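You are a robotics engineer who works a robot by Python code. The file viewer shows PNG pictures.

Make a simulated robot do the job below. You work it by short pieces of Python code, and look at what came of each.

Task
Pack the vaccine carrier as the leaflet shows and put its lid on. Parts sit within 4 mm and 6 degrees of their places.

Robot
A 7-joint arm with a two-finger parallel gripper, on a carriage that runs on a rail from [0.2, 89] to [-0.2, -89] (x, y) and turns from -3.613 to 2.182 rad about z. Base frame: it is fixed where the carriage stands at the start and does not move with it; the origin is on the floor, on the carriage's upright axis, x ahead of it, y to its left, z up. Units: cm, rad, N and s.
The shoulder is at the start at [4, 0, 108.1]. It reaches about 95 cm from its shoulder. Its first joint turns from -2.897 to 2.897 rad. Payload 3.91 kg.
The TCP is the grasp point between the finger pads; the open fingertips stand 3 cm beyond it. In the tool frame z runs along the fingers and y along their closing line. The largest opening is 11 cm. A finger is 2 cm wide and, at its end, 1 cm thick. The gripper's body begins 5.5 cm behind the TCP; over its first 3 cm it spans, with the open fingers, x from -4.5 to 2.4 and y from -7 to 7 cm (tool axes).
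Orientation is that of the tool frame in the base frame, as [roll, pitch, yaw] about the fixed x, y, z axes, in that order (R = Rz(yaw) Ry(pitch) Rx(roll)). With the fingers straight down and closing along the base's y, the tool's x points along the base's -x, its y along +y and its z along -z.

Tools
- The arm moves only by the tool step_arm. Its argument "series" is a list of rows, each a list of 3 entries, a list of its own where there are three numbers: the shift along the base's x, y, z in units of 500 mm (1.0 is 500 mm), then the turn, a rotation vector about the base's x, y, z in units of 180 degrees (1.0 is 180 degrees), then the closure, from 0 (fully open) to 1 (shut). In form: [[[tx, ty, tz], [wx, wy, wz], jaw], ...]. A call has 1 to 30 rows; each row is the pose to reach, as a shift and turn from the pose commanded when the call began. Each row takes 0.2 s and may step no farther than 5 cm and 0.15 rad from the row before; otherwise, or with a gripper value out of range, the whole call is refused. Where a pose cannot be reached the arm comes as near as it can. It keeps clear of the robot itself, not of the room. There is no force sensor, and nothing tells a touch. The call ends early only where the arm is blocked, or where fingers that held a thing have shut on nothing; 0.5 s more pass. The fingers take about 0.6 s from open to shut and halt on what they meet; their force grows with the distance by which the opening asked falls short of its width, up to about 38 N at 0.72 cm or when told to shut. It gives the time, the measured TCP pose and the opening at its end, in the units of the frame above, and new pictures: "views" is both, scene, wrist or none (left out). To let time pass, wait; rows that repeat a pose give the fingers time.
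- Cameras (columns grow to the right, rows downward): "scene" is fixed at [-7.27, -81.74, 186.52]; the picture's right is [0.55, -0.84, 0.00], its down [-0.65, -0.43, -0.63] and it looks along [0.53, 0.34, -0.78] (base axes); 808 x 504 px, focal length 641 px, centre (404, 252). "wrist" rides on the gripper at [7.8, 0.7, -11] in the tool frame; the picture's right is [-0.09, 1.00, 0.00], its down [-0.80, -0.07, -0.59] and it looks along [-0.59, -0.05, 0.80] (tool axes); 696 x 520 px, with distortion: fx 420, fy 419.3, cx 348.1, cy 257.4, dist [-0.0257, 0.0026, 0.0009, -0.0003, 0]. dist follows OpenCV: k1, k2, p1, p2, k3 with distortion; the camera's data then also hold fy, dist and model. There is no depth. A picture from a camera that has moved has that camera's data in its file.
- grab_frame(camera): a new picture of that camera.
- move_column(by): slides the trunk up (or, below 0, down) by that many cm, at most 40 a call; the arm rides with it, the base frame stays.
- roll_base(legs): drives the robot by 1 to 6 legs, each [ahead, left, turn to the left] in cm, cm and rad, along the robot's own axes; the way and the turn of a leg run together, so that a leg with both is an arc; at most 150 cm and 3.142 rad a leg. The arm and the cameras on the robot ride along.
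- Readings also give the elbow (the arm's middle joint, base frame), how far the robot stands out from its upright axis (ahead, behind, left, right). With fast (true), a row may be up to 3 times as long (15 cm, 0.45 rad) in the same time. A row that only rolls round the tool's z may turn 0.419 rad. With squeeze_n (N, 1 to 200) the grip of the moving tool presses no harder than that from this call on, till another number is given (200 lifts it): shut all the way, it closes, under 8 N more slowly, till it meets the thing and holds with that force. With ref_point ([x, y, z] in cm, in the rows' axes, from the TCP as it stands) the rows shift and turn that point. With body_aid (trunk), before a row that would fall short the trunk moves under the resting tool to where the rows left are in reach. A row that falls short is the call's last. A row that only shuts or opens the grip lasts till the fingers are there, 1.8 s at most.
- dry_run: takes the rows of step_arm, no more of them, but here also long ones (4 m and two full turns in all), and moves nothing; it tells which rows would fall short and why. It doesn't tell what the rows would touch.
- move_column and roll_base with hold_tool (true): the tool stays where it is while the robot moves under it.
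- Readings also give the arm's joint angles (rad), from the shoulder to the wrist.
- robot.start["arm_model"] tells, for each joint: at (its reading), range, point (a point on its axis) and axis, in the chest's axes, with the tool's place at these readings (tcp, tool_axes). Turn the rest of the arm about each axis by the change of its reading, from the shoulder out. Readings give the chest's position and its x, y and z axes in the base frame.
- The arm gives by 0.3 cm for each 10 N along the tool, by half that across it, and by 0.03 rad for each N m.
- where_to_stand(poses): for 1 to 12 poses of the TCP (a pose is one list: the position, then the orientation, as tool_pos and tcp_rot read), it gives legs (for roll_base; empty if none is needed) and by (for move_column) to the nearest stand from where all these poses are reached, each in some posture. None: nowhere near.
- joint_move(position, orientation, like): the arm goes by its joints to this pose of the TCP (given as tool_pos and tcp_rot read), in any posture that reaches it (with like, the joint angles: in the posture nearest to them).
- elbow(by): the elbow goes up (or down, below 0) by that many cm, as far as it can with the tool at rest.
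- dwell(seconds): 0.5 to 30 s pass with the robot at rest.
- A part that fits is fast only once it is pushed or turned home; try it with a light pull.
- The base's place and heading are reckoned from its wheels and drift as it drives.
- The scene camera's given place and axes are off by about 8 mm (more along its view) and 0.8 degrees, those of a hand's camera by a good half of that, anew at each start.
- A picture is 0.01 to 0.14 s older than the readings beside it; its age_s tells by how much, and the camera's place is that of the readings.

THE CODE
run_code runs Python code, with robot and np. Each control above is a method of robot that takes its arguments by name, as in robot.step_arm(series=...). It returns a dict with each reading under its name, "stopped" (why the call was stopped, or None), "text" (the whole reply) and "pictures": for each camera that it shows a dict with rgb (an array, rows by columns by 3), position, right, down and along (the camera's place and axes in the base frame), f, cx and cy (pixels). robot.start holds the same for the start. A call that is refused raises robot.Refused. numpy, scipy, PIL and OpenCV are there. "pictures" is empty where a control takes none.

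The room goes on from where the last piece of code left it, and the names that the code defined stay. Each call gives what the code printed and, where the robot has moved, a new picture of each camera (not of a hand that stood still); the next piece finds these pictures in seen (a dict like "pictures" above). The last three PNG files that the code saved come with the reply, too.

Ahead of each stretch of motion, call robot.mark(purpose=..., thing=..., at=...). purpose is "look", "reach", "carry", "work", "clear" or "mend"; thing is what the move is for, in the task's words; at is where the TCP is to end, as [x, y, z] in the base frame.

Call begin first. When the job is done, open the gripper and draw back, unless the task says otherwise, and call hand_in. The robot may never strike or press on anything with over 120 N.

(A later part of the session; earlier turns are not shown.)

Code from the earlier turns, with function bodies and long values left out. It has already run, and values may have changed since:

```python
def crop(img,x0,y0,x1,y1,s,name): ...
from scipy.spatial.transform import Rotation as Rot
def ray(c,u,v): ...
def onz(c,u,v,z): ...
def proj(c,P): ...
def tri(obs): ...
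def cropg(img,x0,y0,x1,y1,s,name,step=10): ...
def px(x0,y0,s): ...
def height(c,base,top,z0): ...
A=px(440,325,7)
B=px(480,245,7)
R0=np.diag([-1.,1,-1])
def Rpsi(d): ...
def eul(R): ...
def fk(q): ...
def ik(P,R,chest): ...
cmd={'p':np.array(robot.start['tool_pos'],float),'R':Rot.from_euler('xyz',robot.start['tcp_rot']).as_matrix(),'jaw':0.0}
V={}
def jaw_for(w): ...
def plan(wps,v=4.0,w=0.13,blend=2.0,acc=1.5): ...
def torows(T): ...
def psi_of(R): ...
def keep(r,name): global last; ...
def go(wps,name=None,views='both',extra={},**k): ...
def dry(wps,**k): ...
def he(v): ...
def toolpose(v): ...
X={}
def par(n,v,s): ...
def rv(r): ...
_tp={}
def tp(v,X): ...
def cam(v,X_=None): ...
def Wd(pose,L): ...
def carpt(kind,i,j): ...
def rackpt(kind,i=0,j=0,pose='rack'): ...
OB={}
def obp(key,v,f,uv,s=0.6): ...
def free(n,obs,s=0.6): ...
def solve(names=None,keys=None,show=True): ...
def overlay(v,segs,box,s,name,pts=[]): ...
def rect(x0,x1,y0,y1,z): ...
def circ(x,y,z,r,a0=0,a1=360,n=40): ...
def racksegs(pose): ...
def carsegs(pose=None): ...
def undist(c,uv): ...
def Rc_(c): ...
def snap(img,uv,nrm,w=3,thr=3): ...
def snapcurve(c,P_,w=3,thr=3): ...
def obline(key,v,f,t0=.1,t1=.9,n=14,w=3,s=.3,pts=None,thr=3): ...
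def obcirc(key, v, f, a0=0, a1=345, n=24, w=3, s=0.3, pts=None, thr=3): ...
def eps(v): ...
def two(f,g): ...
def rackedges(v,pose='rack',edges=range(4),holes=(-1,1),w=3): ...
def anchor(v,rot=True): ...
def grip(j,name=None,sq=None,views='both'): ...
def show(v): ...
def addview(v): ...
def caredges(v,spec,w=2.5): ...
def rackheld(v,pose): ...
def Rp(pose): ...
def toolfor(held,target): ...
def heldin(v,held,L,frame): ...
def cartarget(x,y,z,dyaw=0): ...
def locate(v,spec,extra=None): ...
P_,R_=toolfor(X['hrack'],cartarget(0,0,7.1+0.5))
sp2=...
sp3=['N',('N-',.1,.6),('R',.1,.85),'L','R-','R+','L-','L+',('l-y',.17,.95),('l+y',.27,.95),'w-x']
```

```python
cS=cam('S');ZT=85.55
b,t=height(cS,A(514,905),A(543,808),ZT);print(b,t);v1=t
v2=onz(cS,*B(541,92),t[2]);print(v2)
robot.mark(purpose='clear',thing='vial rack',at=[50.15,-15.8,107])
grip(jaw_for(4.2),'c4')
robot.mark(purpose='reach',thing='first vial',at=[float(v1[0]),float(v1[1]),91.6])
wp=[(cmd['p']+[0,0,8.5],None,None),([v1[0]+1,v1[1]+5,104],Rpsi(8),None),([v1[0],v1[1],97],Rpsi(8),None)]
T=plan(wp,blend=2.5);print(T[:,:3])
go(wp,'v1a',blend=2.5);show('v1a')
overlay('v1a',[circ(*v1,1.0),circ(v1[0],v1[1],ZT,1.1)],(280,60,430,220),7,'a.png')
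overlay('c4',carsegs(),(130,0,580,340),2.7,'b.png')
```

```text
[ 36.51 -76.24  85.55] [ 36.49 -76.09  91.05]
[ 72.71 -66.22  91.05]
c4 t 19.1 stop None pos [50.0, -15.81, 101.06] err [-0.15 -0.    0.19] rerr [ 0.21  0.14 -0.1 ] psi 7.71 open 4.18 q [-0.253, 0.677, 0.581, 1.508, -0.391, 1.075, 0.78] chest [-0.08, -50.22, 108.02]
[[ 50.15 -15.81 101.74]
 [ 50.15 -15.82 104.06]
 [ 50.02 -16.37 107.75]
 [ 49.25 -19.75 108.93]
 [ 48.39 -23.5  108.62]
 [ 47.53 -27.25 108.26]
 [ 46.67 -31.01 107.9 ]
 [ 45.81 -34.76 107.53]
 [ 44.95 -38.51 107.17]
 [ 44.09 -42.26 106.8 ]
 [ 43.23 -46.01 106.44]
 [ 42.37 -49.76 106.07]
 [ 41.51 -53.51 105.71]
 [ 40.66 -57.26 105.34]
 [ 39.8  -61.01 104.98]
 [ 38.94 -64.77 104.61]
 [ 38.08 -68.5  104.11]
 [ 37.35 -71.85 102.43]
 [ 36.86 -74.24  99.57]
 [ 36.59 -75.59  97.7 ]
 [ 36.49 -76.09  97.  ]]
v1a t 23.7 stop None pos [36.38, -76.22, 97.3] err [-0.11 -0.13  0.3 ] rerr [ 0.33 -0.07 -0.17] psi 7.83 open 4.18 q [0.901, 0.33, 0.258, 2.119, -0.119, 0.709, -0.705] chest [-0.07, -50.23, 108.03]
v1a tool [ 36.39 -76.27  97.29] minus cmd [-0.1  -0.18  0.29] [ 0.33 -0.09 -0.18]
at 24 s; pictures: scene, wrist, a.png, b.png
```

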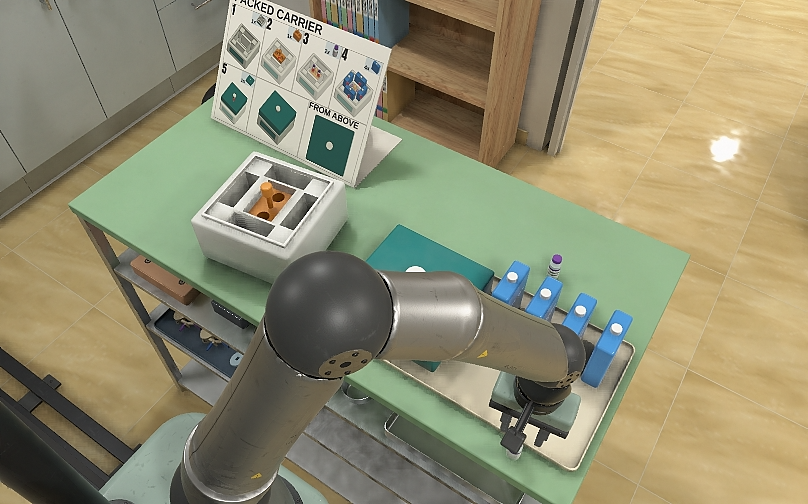

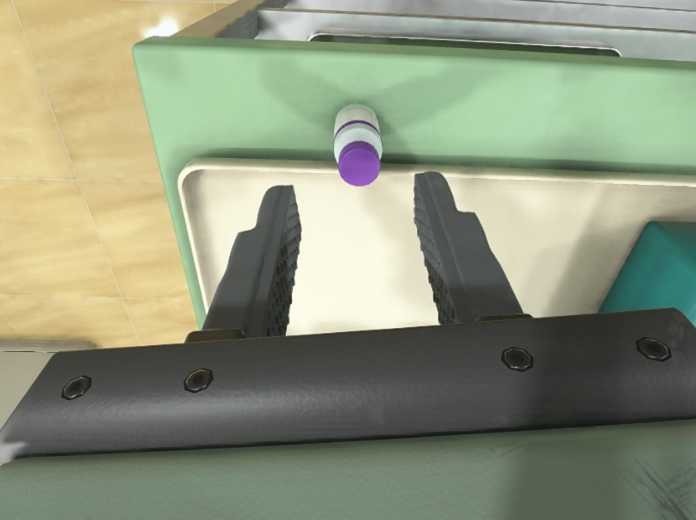

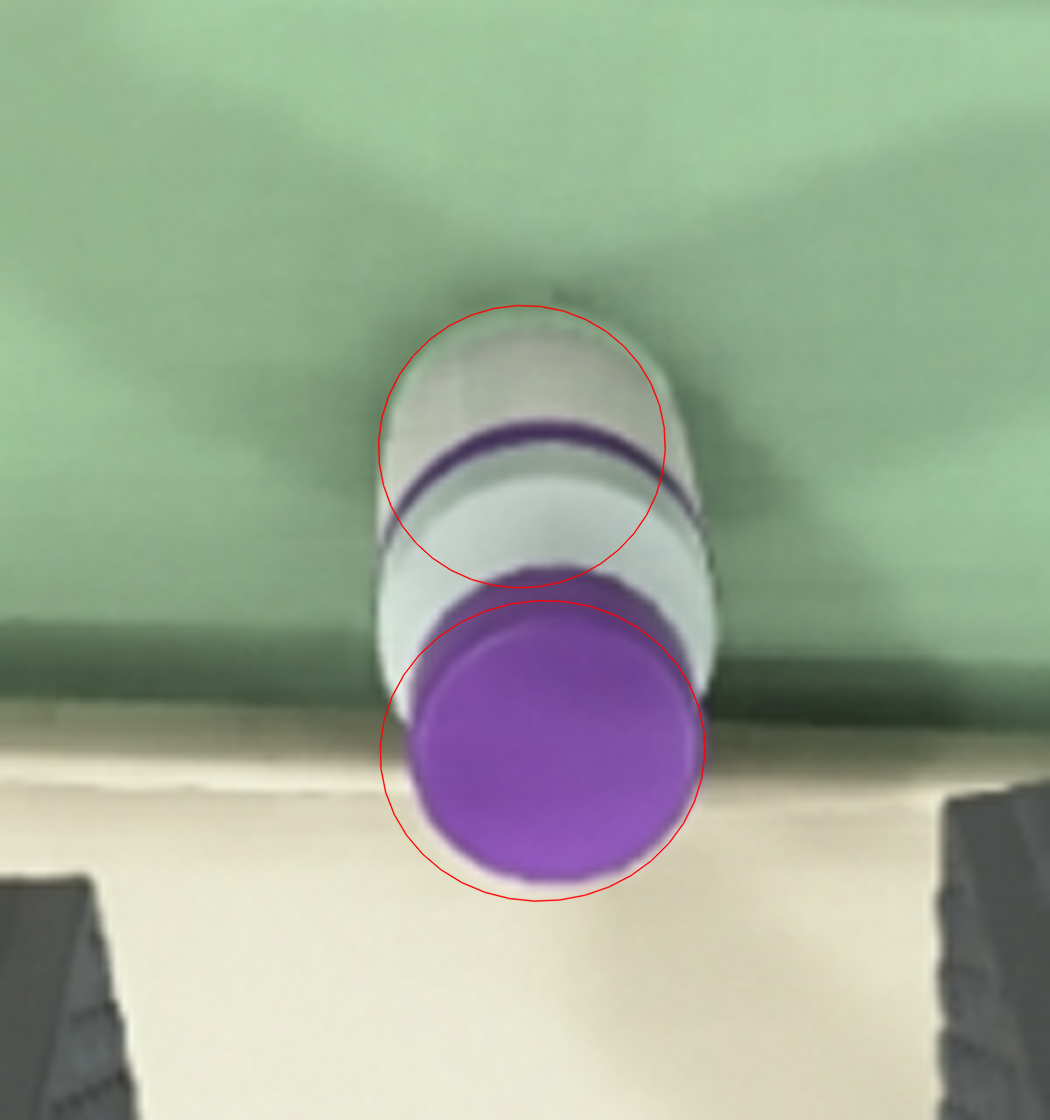

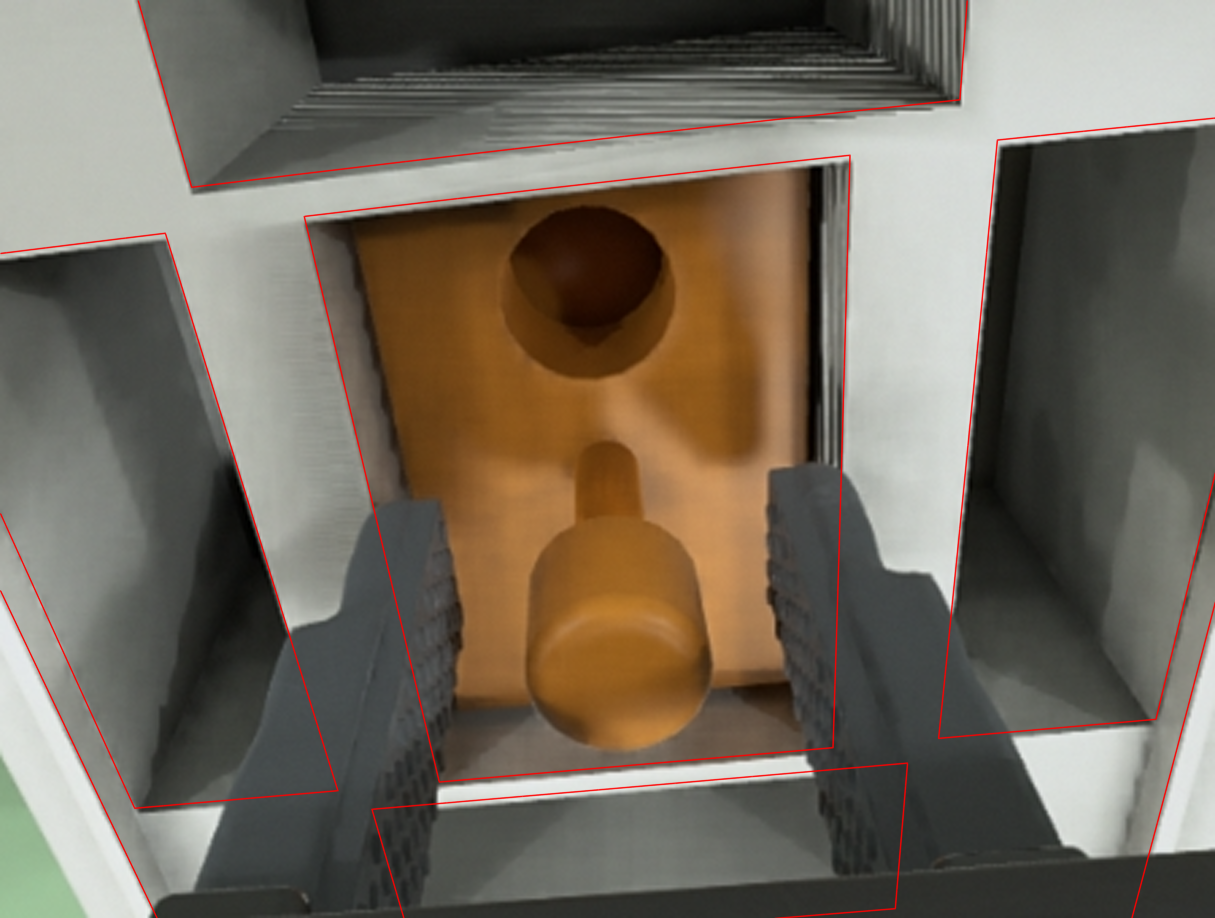

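```python
locate('c4',sp3+['w+x'][:0]+[('w+x',.05,.9),('w-y',.1,.45),('w+y',.1,.45)])
par('rackin',cartarget(0,0,-1.9),[.2,.2,.4,.03])
Q=px(130,0,2.7)
obp('h','c4',rackpt('h',-1,pose='rackin'),Q(588,296),2);obp('k','c4',rackpt('k',pose='rackin'),Q(620,682),2)
solve(['rackin'],[k for k in OB if k[0]=='c4'],show=False)
for w in(4,2.5):
    rackedges('c4','rackin',edges=(),holes=(-1,),w=w)
    obline('e1','c4',two(rackpt('t',-1,1,'rackin'),rackpt('t',1,1,'rackin')),.1,.5,w=w)
    obline('e2','c4',two(rackpt('t',-1,-1,'rackin'),rackpt('t',1,-1,'rackin')),.1,.5,w=w,s=1)
    obline('e3','c4',two(rackpt('t',1,-1,'rackin'),rackpt('t',1,1,'rackin')),.8,.92,w=w,s=.6)
    solve(['rackin'],[k for k in OB if k[0]=='c4'])
print((X['rackin'][:3]-X['car'][:3])@Rp(X['car']))
overlay('c4',racksegs(X['rackin'])[:4]+racksegs(X['rackin'])[8:],(230,40,470,300),4,'b.png',eps('c4'))
# vial: pose = cap top centre; dims: H, rc, rb, ring depth, shoulder depth, cap height
par('v1',v1,.5);par('vdim',[5.5,.9,1.1,2.9,2.0,.8],[.15,.2,.2,1,1,.5])
Q=px(280,60,7)
def vc(n,di,ri): return lambda X:(X[n][:3]-[0,0,0 if di is None else X['vdim'][di]],X['vdim'][ri])
obp('v1','S',lambda X:X['v1'],A(543,808),.7)
obcirc('cap','v1a',vc('v1',None,1),pts=[Q(*q) for q in[(409,745),(450,845),(555,883),(660,843),(703,740),(555,612)]],s=.5)
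obcirc('base','v1a',vc('v1',0,2),pts=[Q(*q) for q in[(535,304),(440,338),(640,345),(397,400)]],s=.8)
obcirc('ring','v1a',vc('v1',3,2),pts=[Q(*q) for q in[(545,430),(460,452),(400,512),(630,452),(690,507)]],s=.5)
obcirc('sh','v1a',vc('v1',4,2),pts=[Q(*q) for q in[(548,474),(450,503),(650,506),(378,625),(718,622)]],s=.5)
obcirc('cb','v1a',vc('v1',5,1),pts=[Q(*q) for q in[(552,565),(470,590),(640,593)]],s=.5)
solve(['v1','vdim'],[k for k in OB if k[0]=='v1a' or k==('S','v1')])
def vsegs(n):
    H,rc,rb,dr,ds,dc=X['vdim'];x,y,z=X[n][:3]
    return [circ(x,y,z,rc),circ(x,y,z-dr,rb,90,270),circ(x,y,z-ds,rb,90,270),circ(x,y,z-H,rb,90,270)]
overlay('v1a',vsegs('v1'),(280,60,430,220),7,'a.png')
```

```text
cost 25.3 n 127
n_c4 [-0.053, -0.013, -0.082, -0.0, -0.001, -0.0] +- [0.004, 0.006, 0.005, 0.001, 0.001, 0.0]
bad [(('c4', ('ce', 'N', 0.1)), 3.0), (('c4', ('ce', 'l-y', 0.17)), 3.7), (('c4', ('ce', 'w+y', 0.1)), 2.8)]
cost 50.4 n 189
rackin [50.291, -15.785, 95.516, 0.149] +- [0.012, 0.012, 0.029, 0.005]
bad [(('c4', ('ce', 'N', 0.1)), 3.0), (('c4', ('ce', 'l-y', 0.17)), 3.7), (('c4', ('ce', 'w+y', 0.1)), 2.8), (('c4', ('rh', 'rackin', -1)), 4.7), (('c4', 'e1'), 5.6)]
cost 28.3 n 191
rackin [50.298, -15.792, 95.494, 0.145] +- [0.011, 0.011, 0.029, 0.005]
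bad [(('c4', ('ce', 'N', 0.1)), 3.0), (('c4', ('ce', 'l-y', 0.17)), 3.7), (('c4', ('ce', 'w+y', 0.1)), 2.8)]
[-0.01  0.   -1.86]
cost 1.3 n 34
v1 [36.546, -76.001, 90.867] +- [0.162, 0.021, 0.357]
vdim [5.442, 0.914, 1.143, 2.62, 1.758, 0.763] +- [0.117, 0.022, 0.029, 0.081, 0.069, 0.061]
bad []
at 24 s; pictures: b.png, a.png
```

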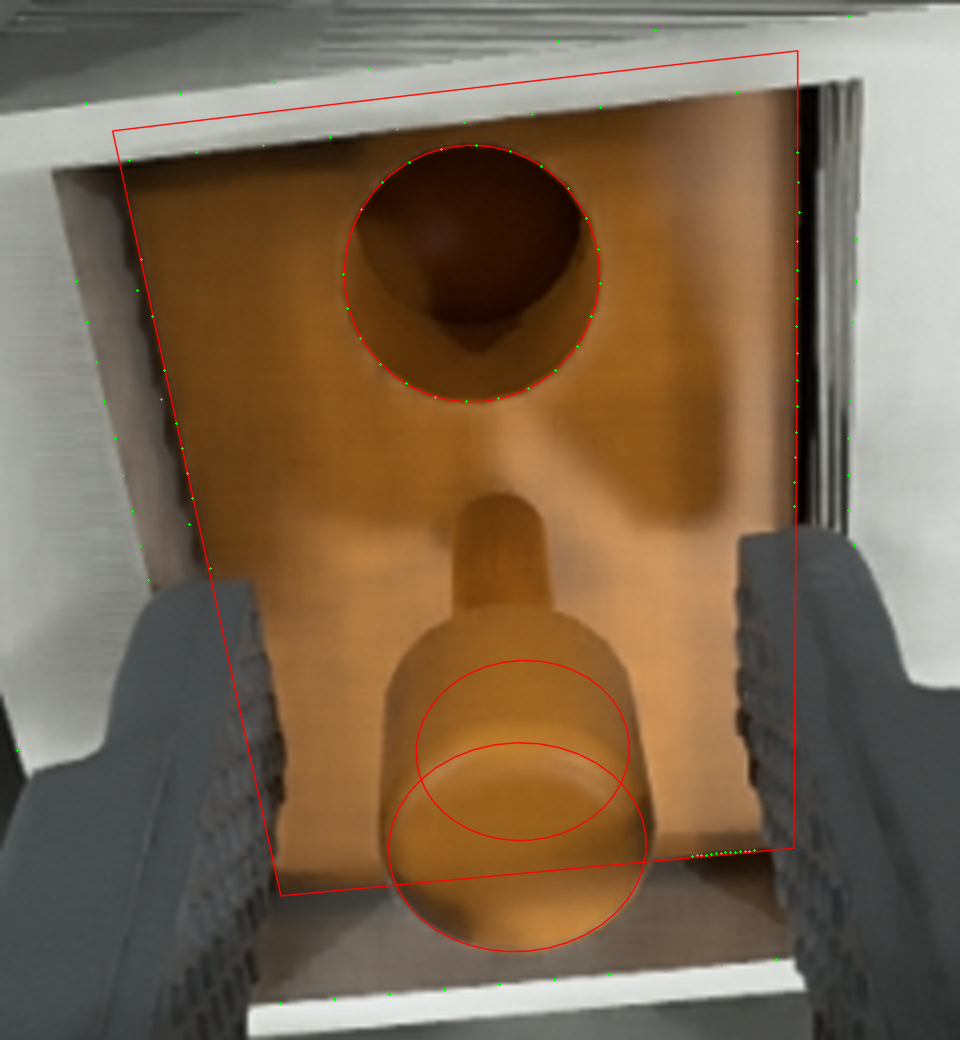

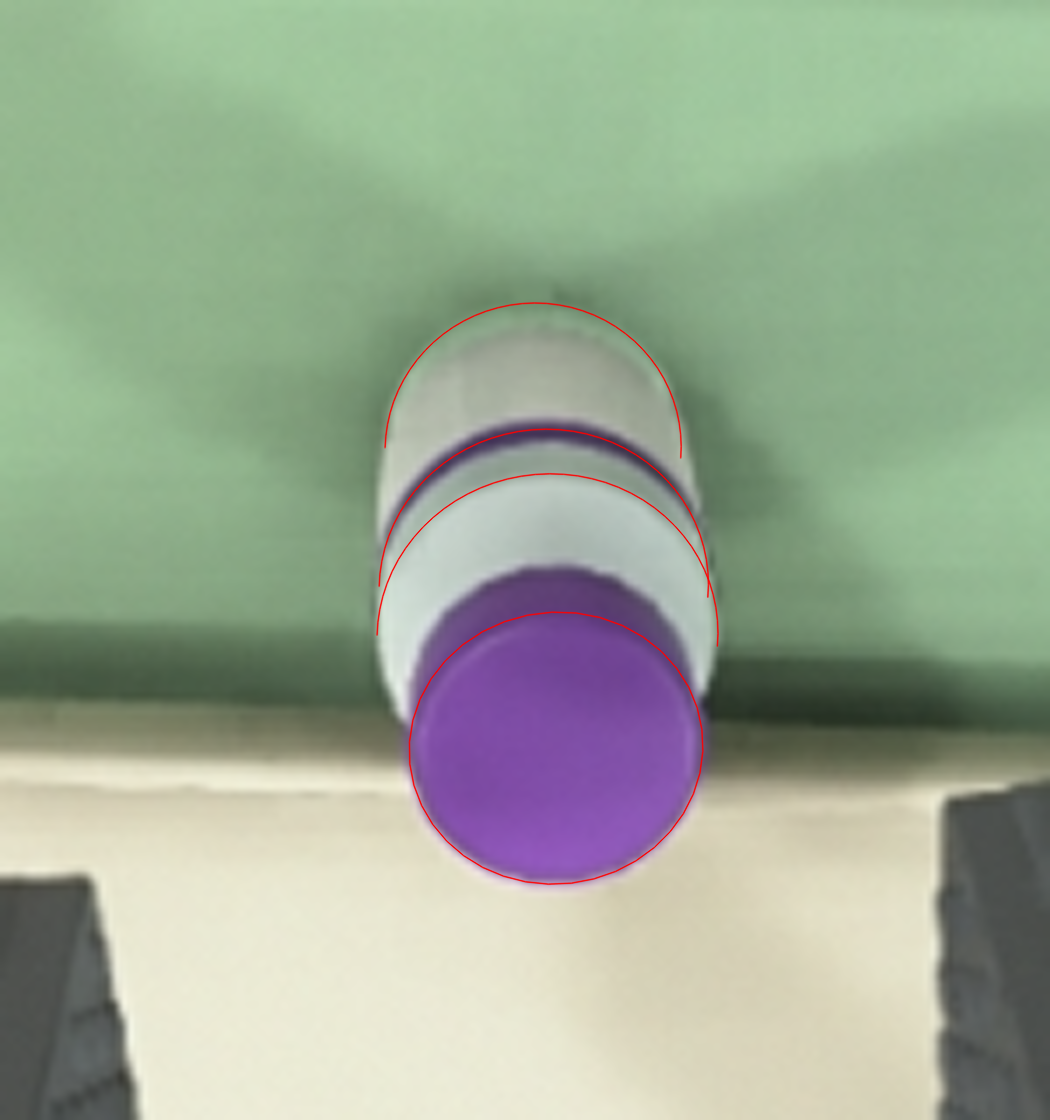

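```python
anchor('v1a',rot=False)
robot.mark(purpose='reach',thing='first vial',at=[36.5,-76.0,91.3])
go([([36.5,-76.0,91.3],None,jaw_for(3.6))],'v1b');show('v1b')
overlay('v1b',vsegs('v1'),(280,120,440,290),6.5,'a.png')
```

```text
anchor shift [-0.1  -0.18  0.29] [ 0.33 -0.09 -0.18]
v1b t 24.8 stop None pos [36.35, -76.07, 91.29] err [-0.15 -0.07 -0.01] rerr [ 0.33 -0.07 -0.23] psi 7.77 open 3.57 q [0.859, 0.456, 0.218, 2.154, -0.171, 0.553, -0.654] chest [-0.07, -50.23, 108.03]
v1b tool [ 36.57 -76.06  91.21] minus cmd [ 0.07 -0.06 -0.09] [ 0.41 -0.14 -0.18]
at 25 s; pictures: scene, wrist, a.png
```

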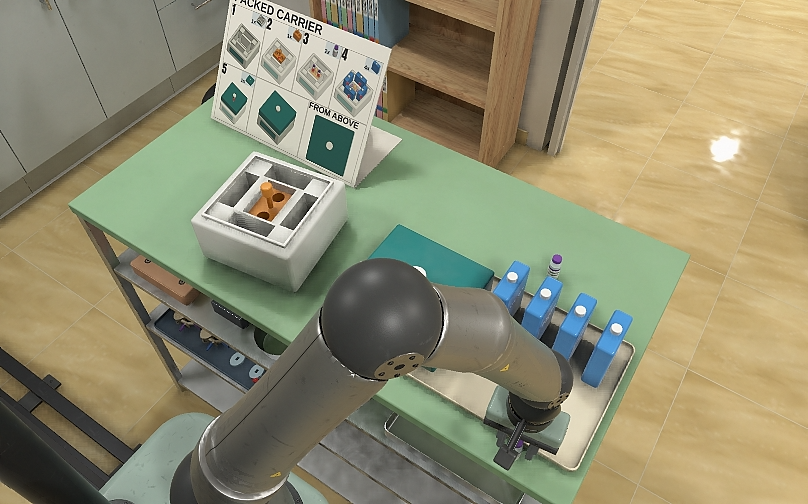

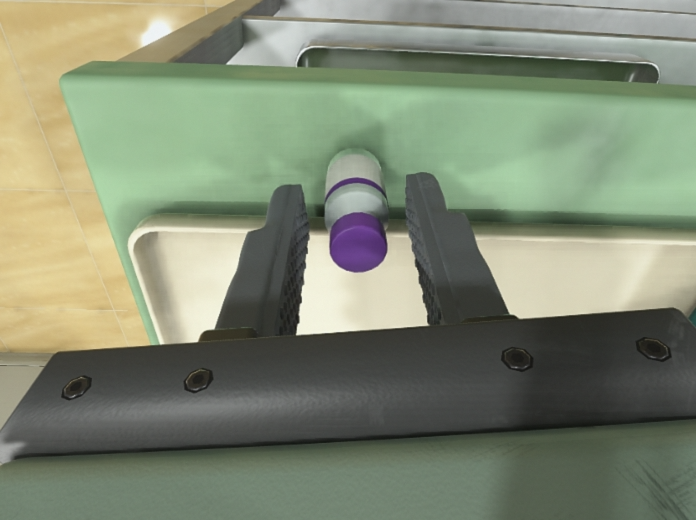

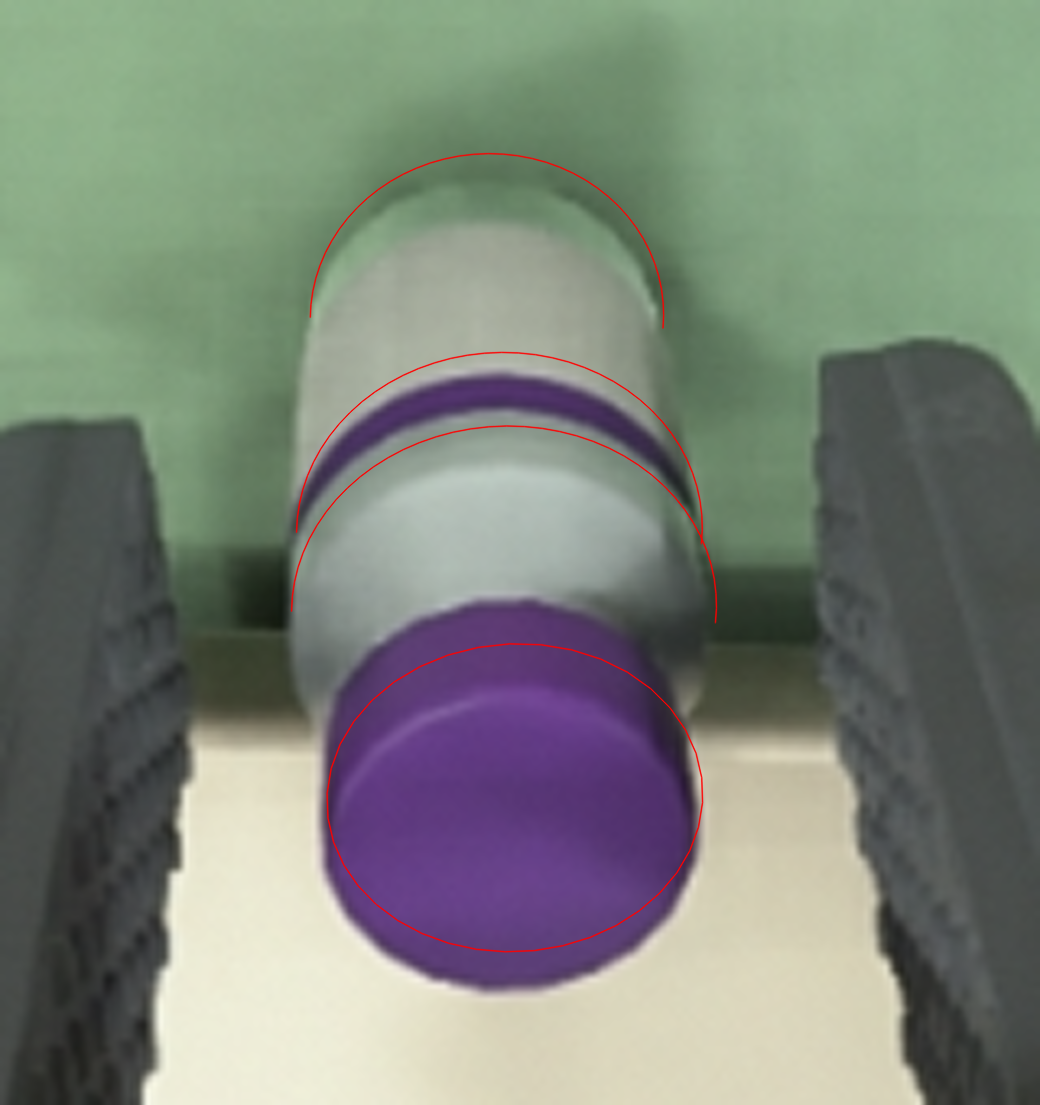

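```python
_toolpose0=toolpose
OFF=np.array([.16,-.07,-.04])
def toolpose(v):
    p_,R=_toolpose0(v);o=0 if v in('w0','c0') else OFF
    return (p_+V[v]['p']+o)/2,Rot.from_matrix(np.stack([R,V[v]['R']])).mean().as_matrix()
_tp.clear()
Q=px(280,120,6.5)
obcirc('cap','v1b',vc('v1',None,1),pts=[Q(*q) for q in[(323,840),(385,955),(510,991),(640,943),(700,830),(515,683)]],s=.5)
obcirc('base','v1b',vc('v1',0,2),pts=[Q(*q) for q in[(487,183),(380,213),(590,213),(325,275),(648,280)]],s=.6)
obcirc('ring','v1b',vc('v1',3,2),pts=[Q(*q) for q in[(503,391),(400,415),(320,485),(600,415),(675,480)]],s=.5)
obcirc('sh','v1b',vc('v1',4,2),pts=[Q(*q) for q in[(505,463),(400,488),(610,492),(290,640),(712,640)]],s=.5)
obcirc('cb','v1b',vc('v1',5,1),pts=[Q(*q) for q in[(510,597),(410,622),(610,622)]],s=.5)
solve(['v1','vdim','n_v1a','n_v1b'],[k for k in OB if k[0] in('v1a','v1b') or k==('S','v1')],show=False)
for v in('v1a','v1b'): obcirc('cap2',v,vc('v1',None,1),-85,85,16,w=2)
obp('v1r0','r0',lambda X:X['v1']+[X['vdim'][1],0,0],(193,5),2)
solve(show=['he','v1','vdim','n_v1a','n_v1b','car','cdim','rdim','rack','rackin'])
show('v1b');p_,R=tp('v1b',X);print(R0@R.T@(X['v1']-p_))
```

```text
cost 222.9 n 1698
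he [-0.176, -0.309, 0.472, -0.004, -0.005, 0.008] +- [0.036, 0.025, 0.064, 0.001, 0.001, 0.002]
car [50.316, -15.805, 97.33, 0.14] +- [0.05, 0.032, 0.094, 0.002]
cdim [4.536, 3.281, 5.012, 4.535, 8.547, 0.8, 8.295, 8.724] +- [0.014, 0.011, 0.015, 0.014, 0.026, 0.013, 0.248, 0.089]
rack [44.982, -65.697, 93.041, 1.568] +- [0.039, 0.039, 0.067, 0.002]
rdim [4.399, 3.097, 7.212, 2.703, 1.218, 5.635, 1.0, 2.278] +- [0.013, 0.01, 0.063, 0.009, 0.004, 0.051, 2.0, 0.024]
rackin [50.298, -15.804, 95.487, 0.144] +- [0.042, 0.034, 0.065, 0.005]
v1 [36.466, -76.065, 91.25] +- [0.082, 0.041, 0.149]
vdim [5.378, 0.893, 1.114, 2.535, 1.712, 0.779] +- [0.072, 0.01, 0.014, 0.04, 0.032, 0.025]
n_v1a [0.017, -0.023, 0.003, -0.001, -0.0, -0.0] +- [0.042, 0.04, 0.053, 0.002, 0.002, 0.002]
n_v1b [-0.032, 0.009, -0.006, 0.0, 0.001, 0.0] +- [0.044, 0.04, 0.051, 0.002, 0.002, 0.002]
bad [(('r0', ('re', 'rack', 3)), 2.9), (('S', ('re', 'rack', 3)), 3.3), (('c0', ('ce', 'N', 0.1)), 3.2), (('c0', ('ce', 'N+', 0.1)), 3.5), (('c0', ('ce', 'F+', 0.1)), 3.2), (('r2', ('re', 'rack', 2)), 4.7), (('r2', 'hb'), 9.9), (('T:c1', ('rv', 'hrack', -1)), 4.7), (('c2', ('ce', 'N', 0.1)), 4.9), (('c3', ('ce', 'N', 0.1)), 4.9), (('c4', ('ce', 'N', 0.1)), 3.0), (('c4', ('ce', 'l-y', 0.17)), 3.6), (('c4', ('ce', 'w+y', 0.1)), 2.8)]
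v1b tool [ 36.51 -76.09  91.23] minus cmd [ 0.01 -0.09 -0.07] [ 0.37 -0.06 -0.21]
[-0.04  0.03  0.03]
at 25 s; pictures: none, as the robot has not moved
```

```python
grip(1,'v1c',sq=15)
overlay('v1b',vsegs('v1'),(280,120,440,290),6.5,'a.png')
par('hv',R0@R.T@(X['v1']-p_),[.3,.3,.02])
overlay('T:v1c',vsegs('hv'),(280,120,440,290),6.5,'b.png')
```

```text
v1c t 26.0 stop None pos [36.35, -76.07, 91.3] err [-0.15 -0.07  0.  ] rerr [ 0.28 -0.08 -0.29] psi 7.71 open 2.1 q [0.859, 0.454, 0.218, 2.154, -0.171, 0.553, -0.654] chest [-0.08, -50.22, 108.03]
at 26 s; pictures: scene, wrist, a.png, b.png
```

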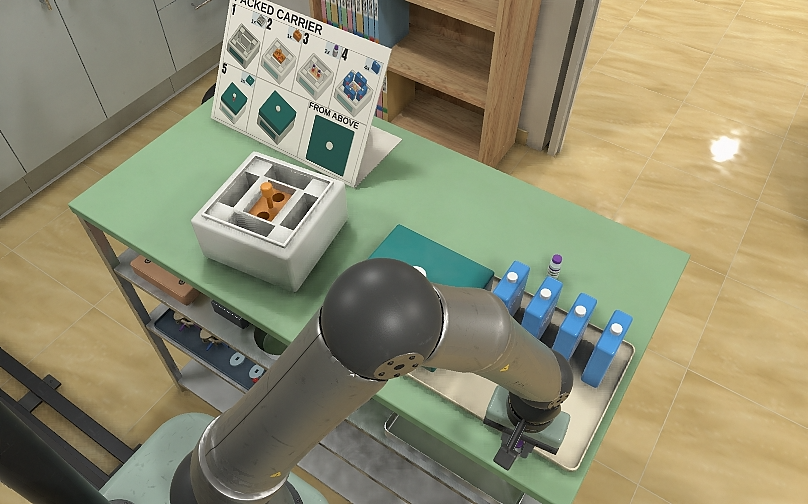

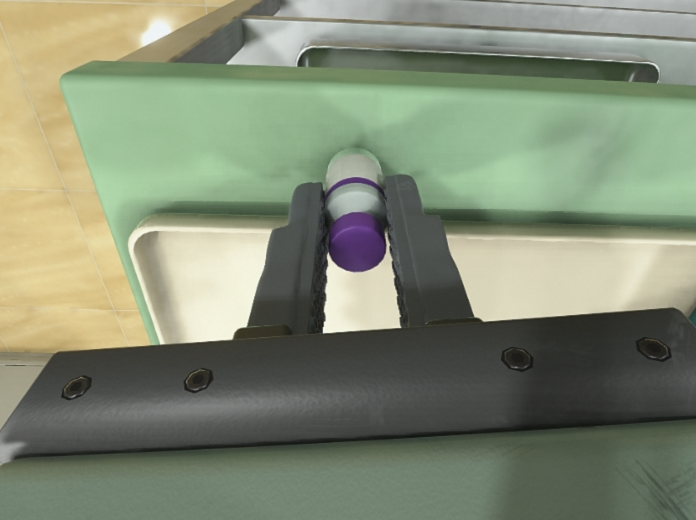

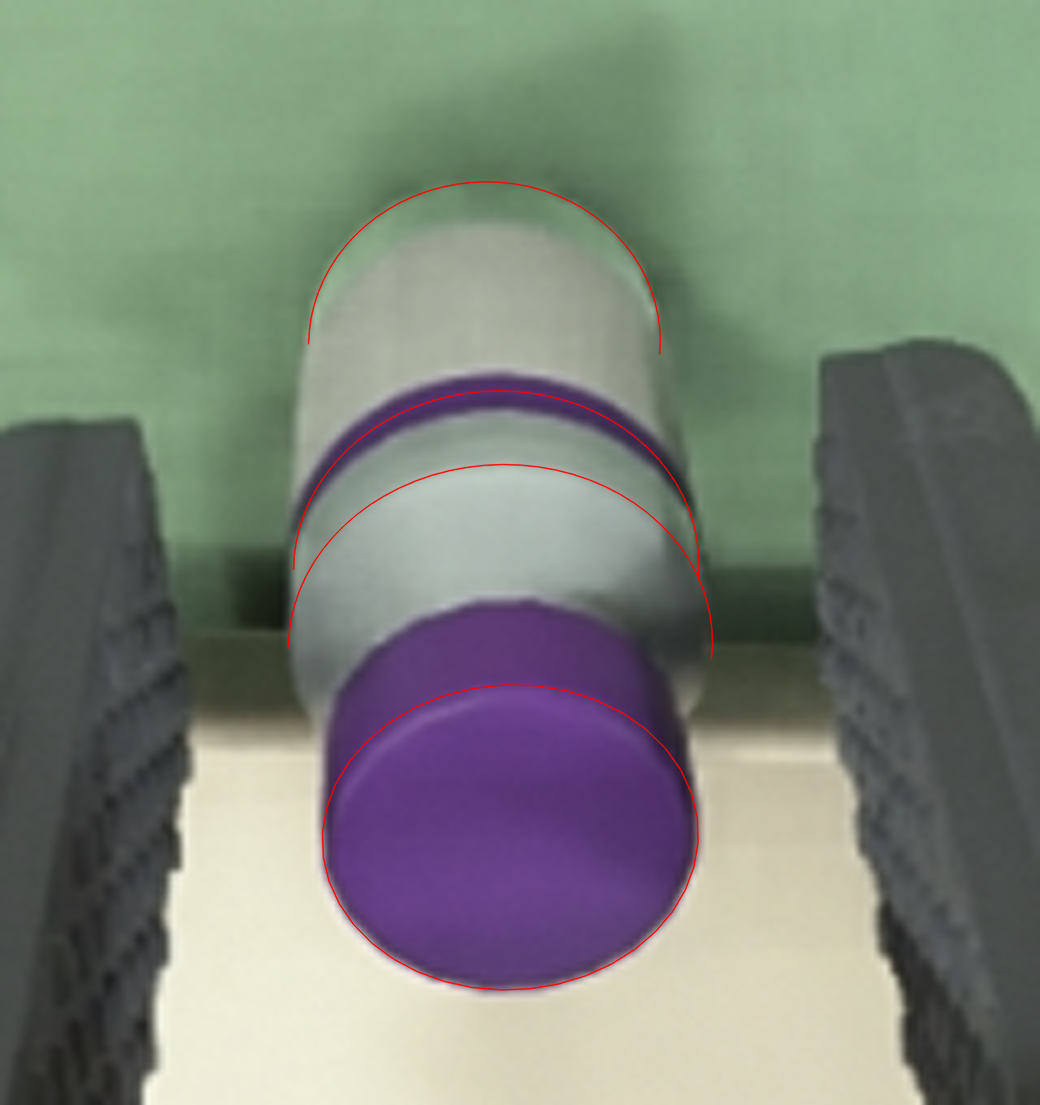

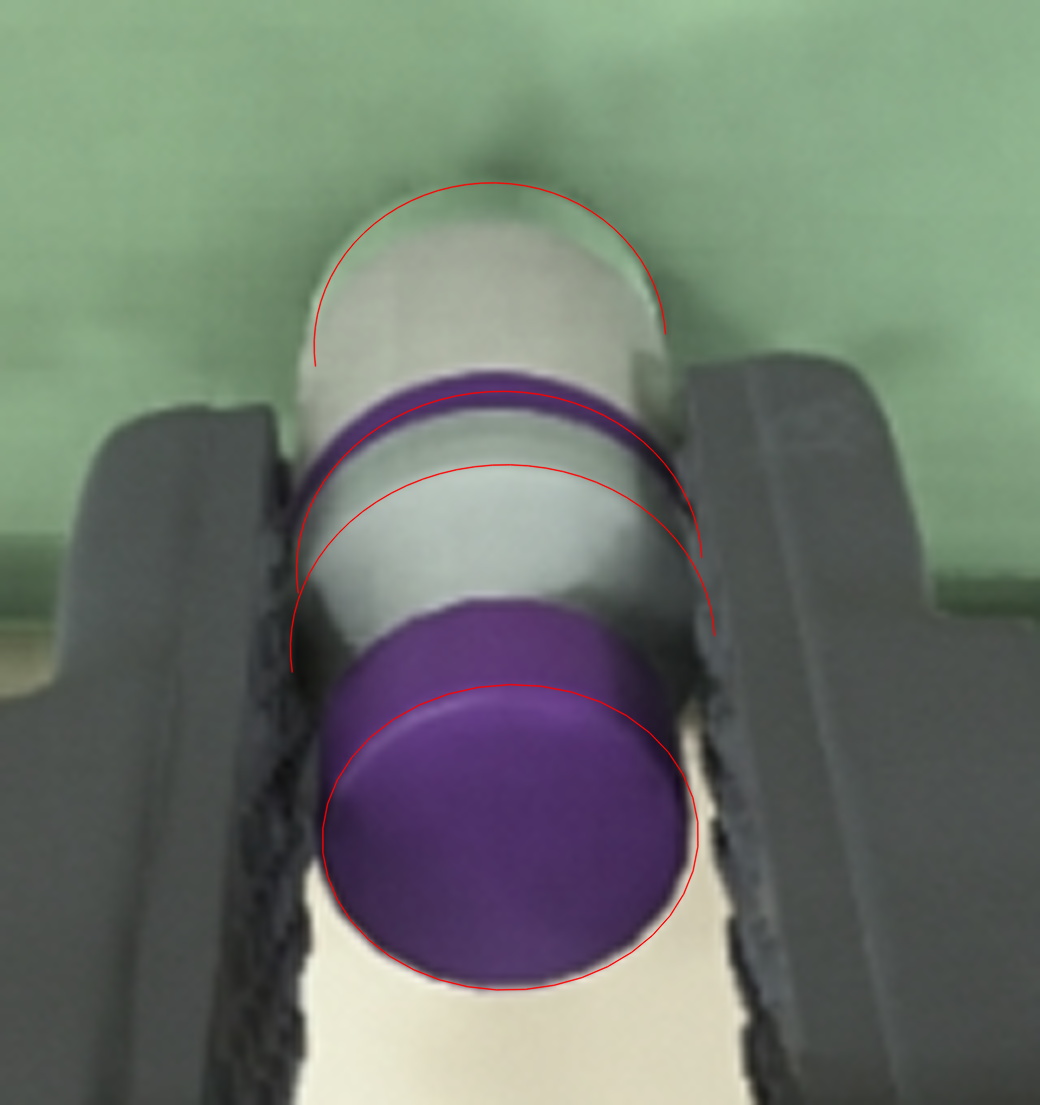

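```python
hole=lambda i:rackpt('h',i,pose='rackin')(X)
Hf=hole(1);print(Hf)
robot.mark(purpose='carry',thing='first vial',at=[float(Hf[0]),float(Hf[1]),98.6])
wp=[([36.6,-76,100],None,None),([52.5,-28,109],None,None),([Hf[0]+.25,Hf[1],109.5],Rpsi(8.2),None),([Hf[0]+.05,Hf[1],102.6],None,None)]
T=plan(wp,blend=2.2);print(np.c_[T[:,:3],np.linalg.norm(T[:,:2]-X['rackin'][:2],axis=1)])
go(wp,'d1',blend=2.2)
sp4=[('R',.1,.85),'L','R-','R+','L-','L+',('l-y',.22,.95),('l+y',.3,.95),'w-x',('w-y',.1,.45)]
locate('d1',sp4);show('d1')
overlay('d1',carsegs()+racksegs(X['rackin'])[8:],(130,0,580,340),2.7,'a.png',eps('d1'))
overlay('T:d1',vsegs('hv'),(280,120,440,290),6.5,'b.png')
```

```text
[ 52.97 -15.42  95.49]
[[ 36.51 -76.    92.18  61.75]
 [ 36.54 -76.    94.54  61.74]
 [ 36.69 -75.67  98.34  61.39]
 [ 37.66 -72.81 100.54  58.39]
 [ 38.87 -69.15 101.28  54.56]
 [ 40.09 -65.48 101.97  50.71]
 [ 41.3  -61.81 102.66  46.88]
 [ 42.52 -58.14 103.35  43.04]
 [ 43.73 -54.47 104.04  39.22]
 [ 44.95 -50.8  104.73  35.4 ]
 [ 46.16 -47.13 105.41  31.6 ]
 [ 47.38 -43.46 106.1   27.81]
 [ 48.6  -39.79 106.79  24.04]
 [ 49.81 -36.12 107.48  20.32]
 [ 51.02 -32.45 108.16  16.66]
 [ 52.11 -28.73 108.79  13.05]
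 [ 52.66 -24.86 109.11   9.36]
 [ 52.91 -20.94 109.28   5.76]
 [ 53.12 -17.05 109.04   3.08]
 [ 53.11 -15.46 105.84   2.84]
 [ 53.05 -15.42 103.48   2.78]
 [ 53.02 -15.42 102.6    2.75]]
d1 t 30.9 stop None pos [53.17, -15.21, 102.6] err [0.15 0.21 0.  ] rerr [ 0.32  0.04 -0.26] psi 7.94 open 2.1 q [-0.297, 0.719, 0.524, 1.367, -0.365, 1.15, 0.716] chest [-0.15, -50.09, 108.18]
no edge ('ce', 'R-', 0.1)
no edge ('ce', 'L-', 0.1)
no edge ('ce', 'w-x', 0.1)
no edge ('ce', 'R-', 0.1)
no edge ('ce', 'L-', 0.1)
no edge ('ce', 'w-x', 0.1)
cost 3.5 n 71
n_d1 [-0.061, 0.006, -0.011, -0.001, -0.001, 0.001] +- [0.014, 0.009, 0.008, 0.001, 0.002, 0.001]
bad []
d1 tool [ 53.2  -15.24 102.57] minus cmd [ 0.17  0.18 -0.03] [ 0.18 -0.   -0.07]
at 31 s; pictures: scene, wrist, a.png, b.png
```

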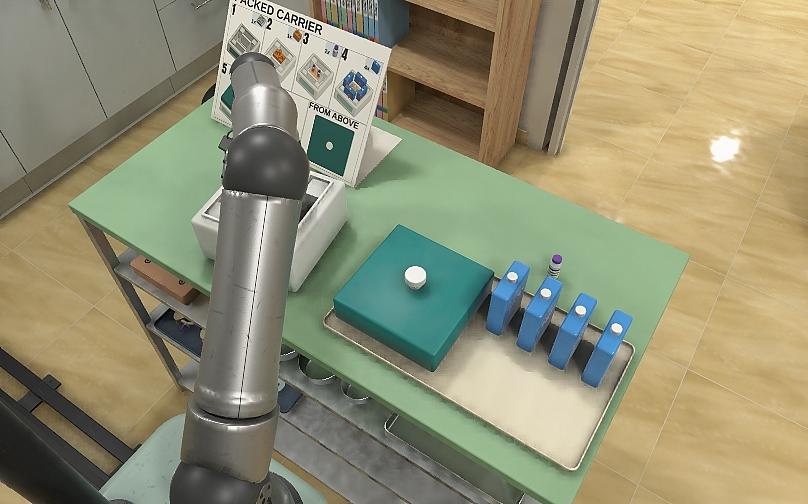

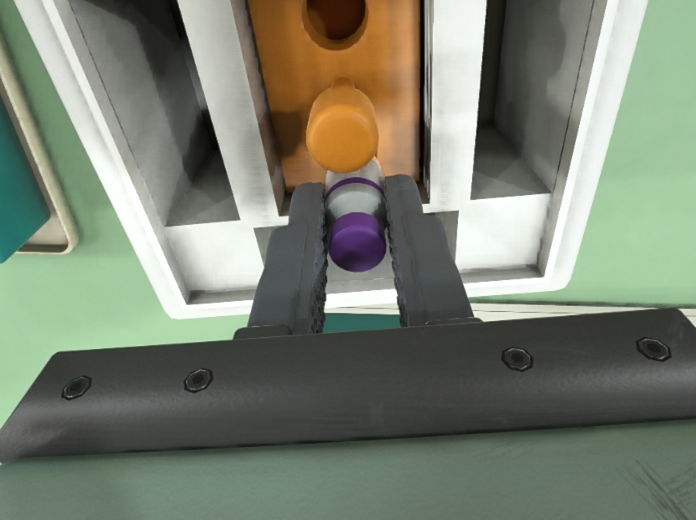

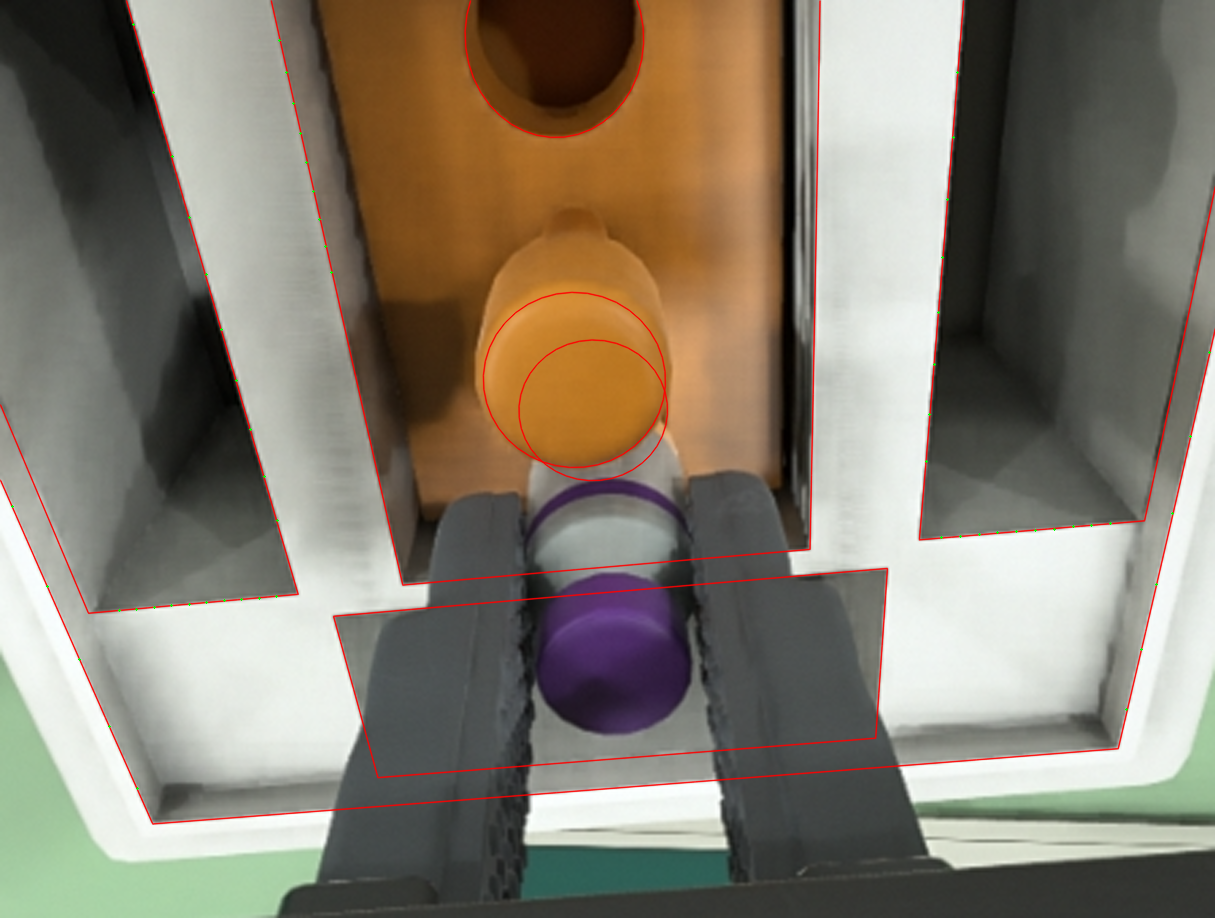

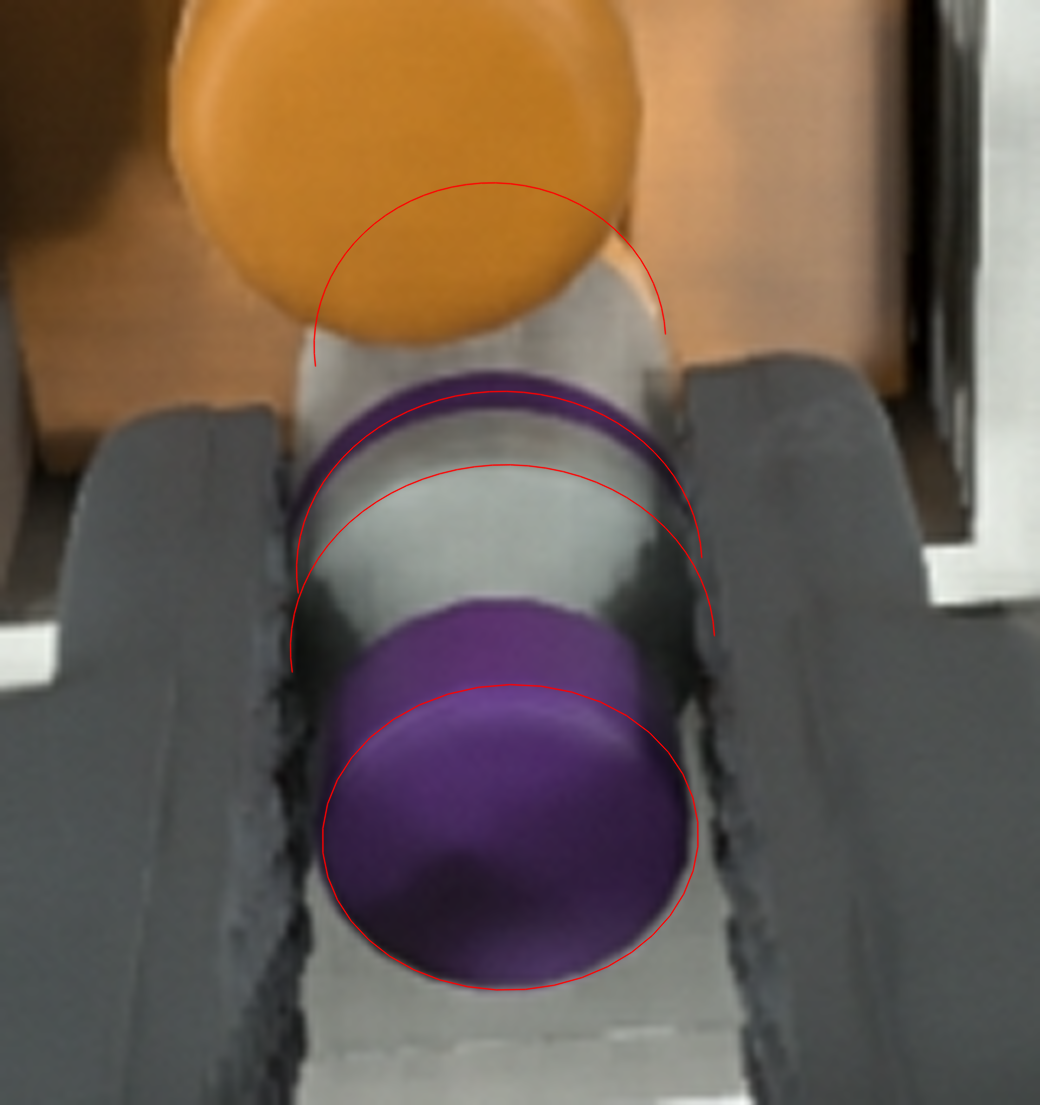

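```python
hv=np.array([-0.06,0.0,-5.35,0])   # vial bottom in hand frame
def holetarget(i,dz): return np.r_[hole(i)+[0,0,dz],X['car'][3]]
def rackref(v):
    def f(w):
        obcirc('nh',v,lambda X:(rackpt('h',-1,pose='rackin')(X),X['rdim'][4]),w=min(w,3))
        obline('e1',v,two(rackpt('t',-1,1,'rackin'),rackpt('t',1,1,'rackin')),.2,.75,w=min(w,3))
    return f
sp4=[('R',.2,.9),('L',.25,.9),'R+','L+',('l-y',.35,.95),('l+y',.4,.95),('w-y',.2,.7),('l+x',.02,.12),('l+x',.85,.98)]
locate('d1',sp4,rackref('d1'));print(heldin('d1',hv,(0,0,0),holetarget(1,0)))
anchor('d1',rot=False)
P_,R_=toolfor(hv,holetarget(1,.4))
go([(P_,None,None)],'d2',acc=.7)
locate('d2',sp4,rackref('d2'));show('d2');print(heldin('d2',hv,(0,0,0),holetarget(1,0)))
overlay('d2',carsegs()+racksegs(X['rackin'])[8:],(130,0,580,340),2.7,'a.png',eps('d2'))
```

```text
cost 10.8 n 169
n_d1 [-0.064, 0.006, -0.009, -0.001, -0.002, 0.001] +- [0.01, 0.006, 0.005, 0.001, 0.001, 0.001]
bad []
(array([0.19, 0.17, 1.74]), array([ 0.18, -0.07,  0.08]))
anchor shift [ 0.17  0.18 -0.03] [ 0.19 -0.05 -0.07]
d2 t 31.9 stop None pos [53.12, -15.4, 101.3] err [0.09 0.01 0.06] rerr [ 0.32  0.04 -0.26] psi 7.94 open 2.1 q [-0.297, 0.728, 0.517, 1.391, -0.37, 1.119, 0.719] chest [-0.15, -50.09, 108.18]
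cost 14.1 n 126
n_d2 [-0.112, -0.021, 0.009, -0.002, -0.002, 0.001] +- [0.009, 0.006, 0.006, 0.001, 0.001, 0.001]
bad []
d2 tool [ 53.09 -15.39 101.22] minus cmd [ 0.06  0.02 -0.01] [ 0.17 -0.06 -0.1 ]
(array([0.07, 0.02, 0.39]), array([ 0.16, -0.09,  0.05]))
at 32 s; pictures: scene, wrist, a.png
```

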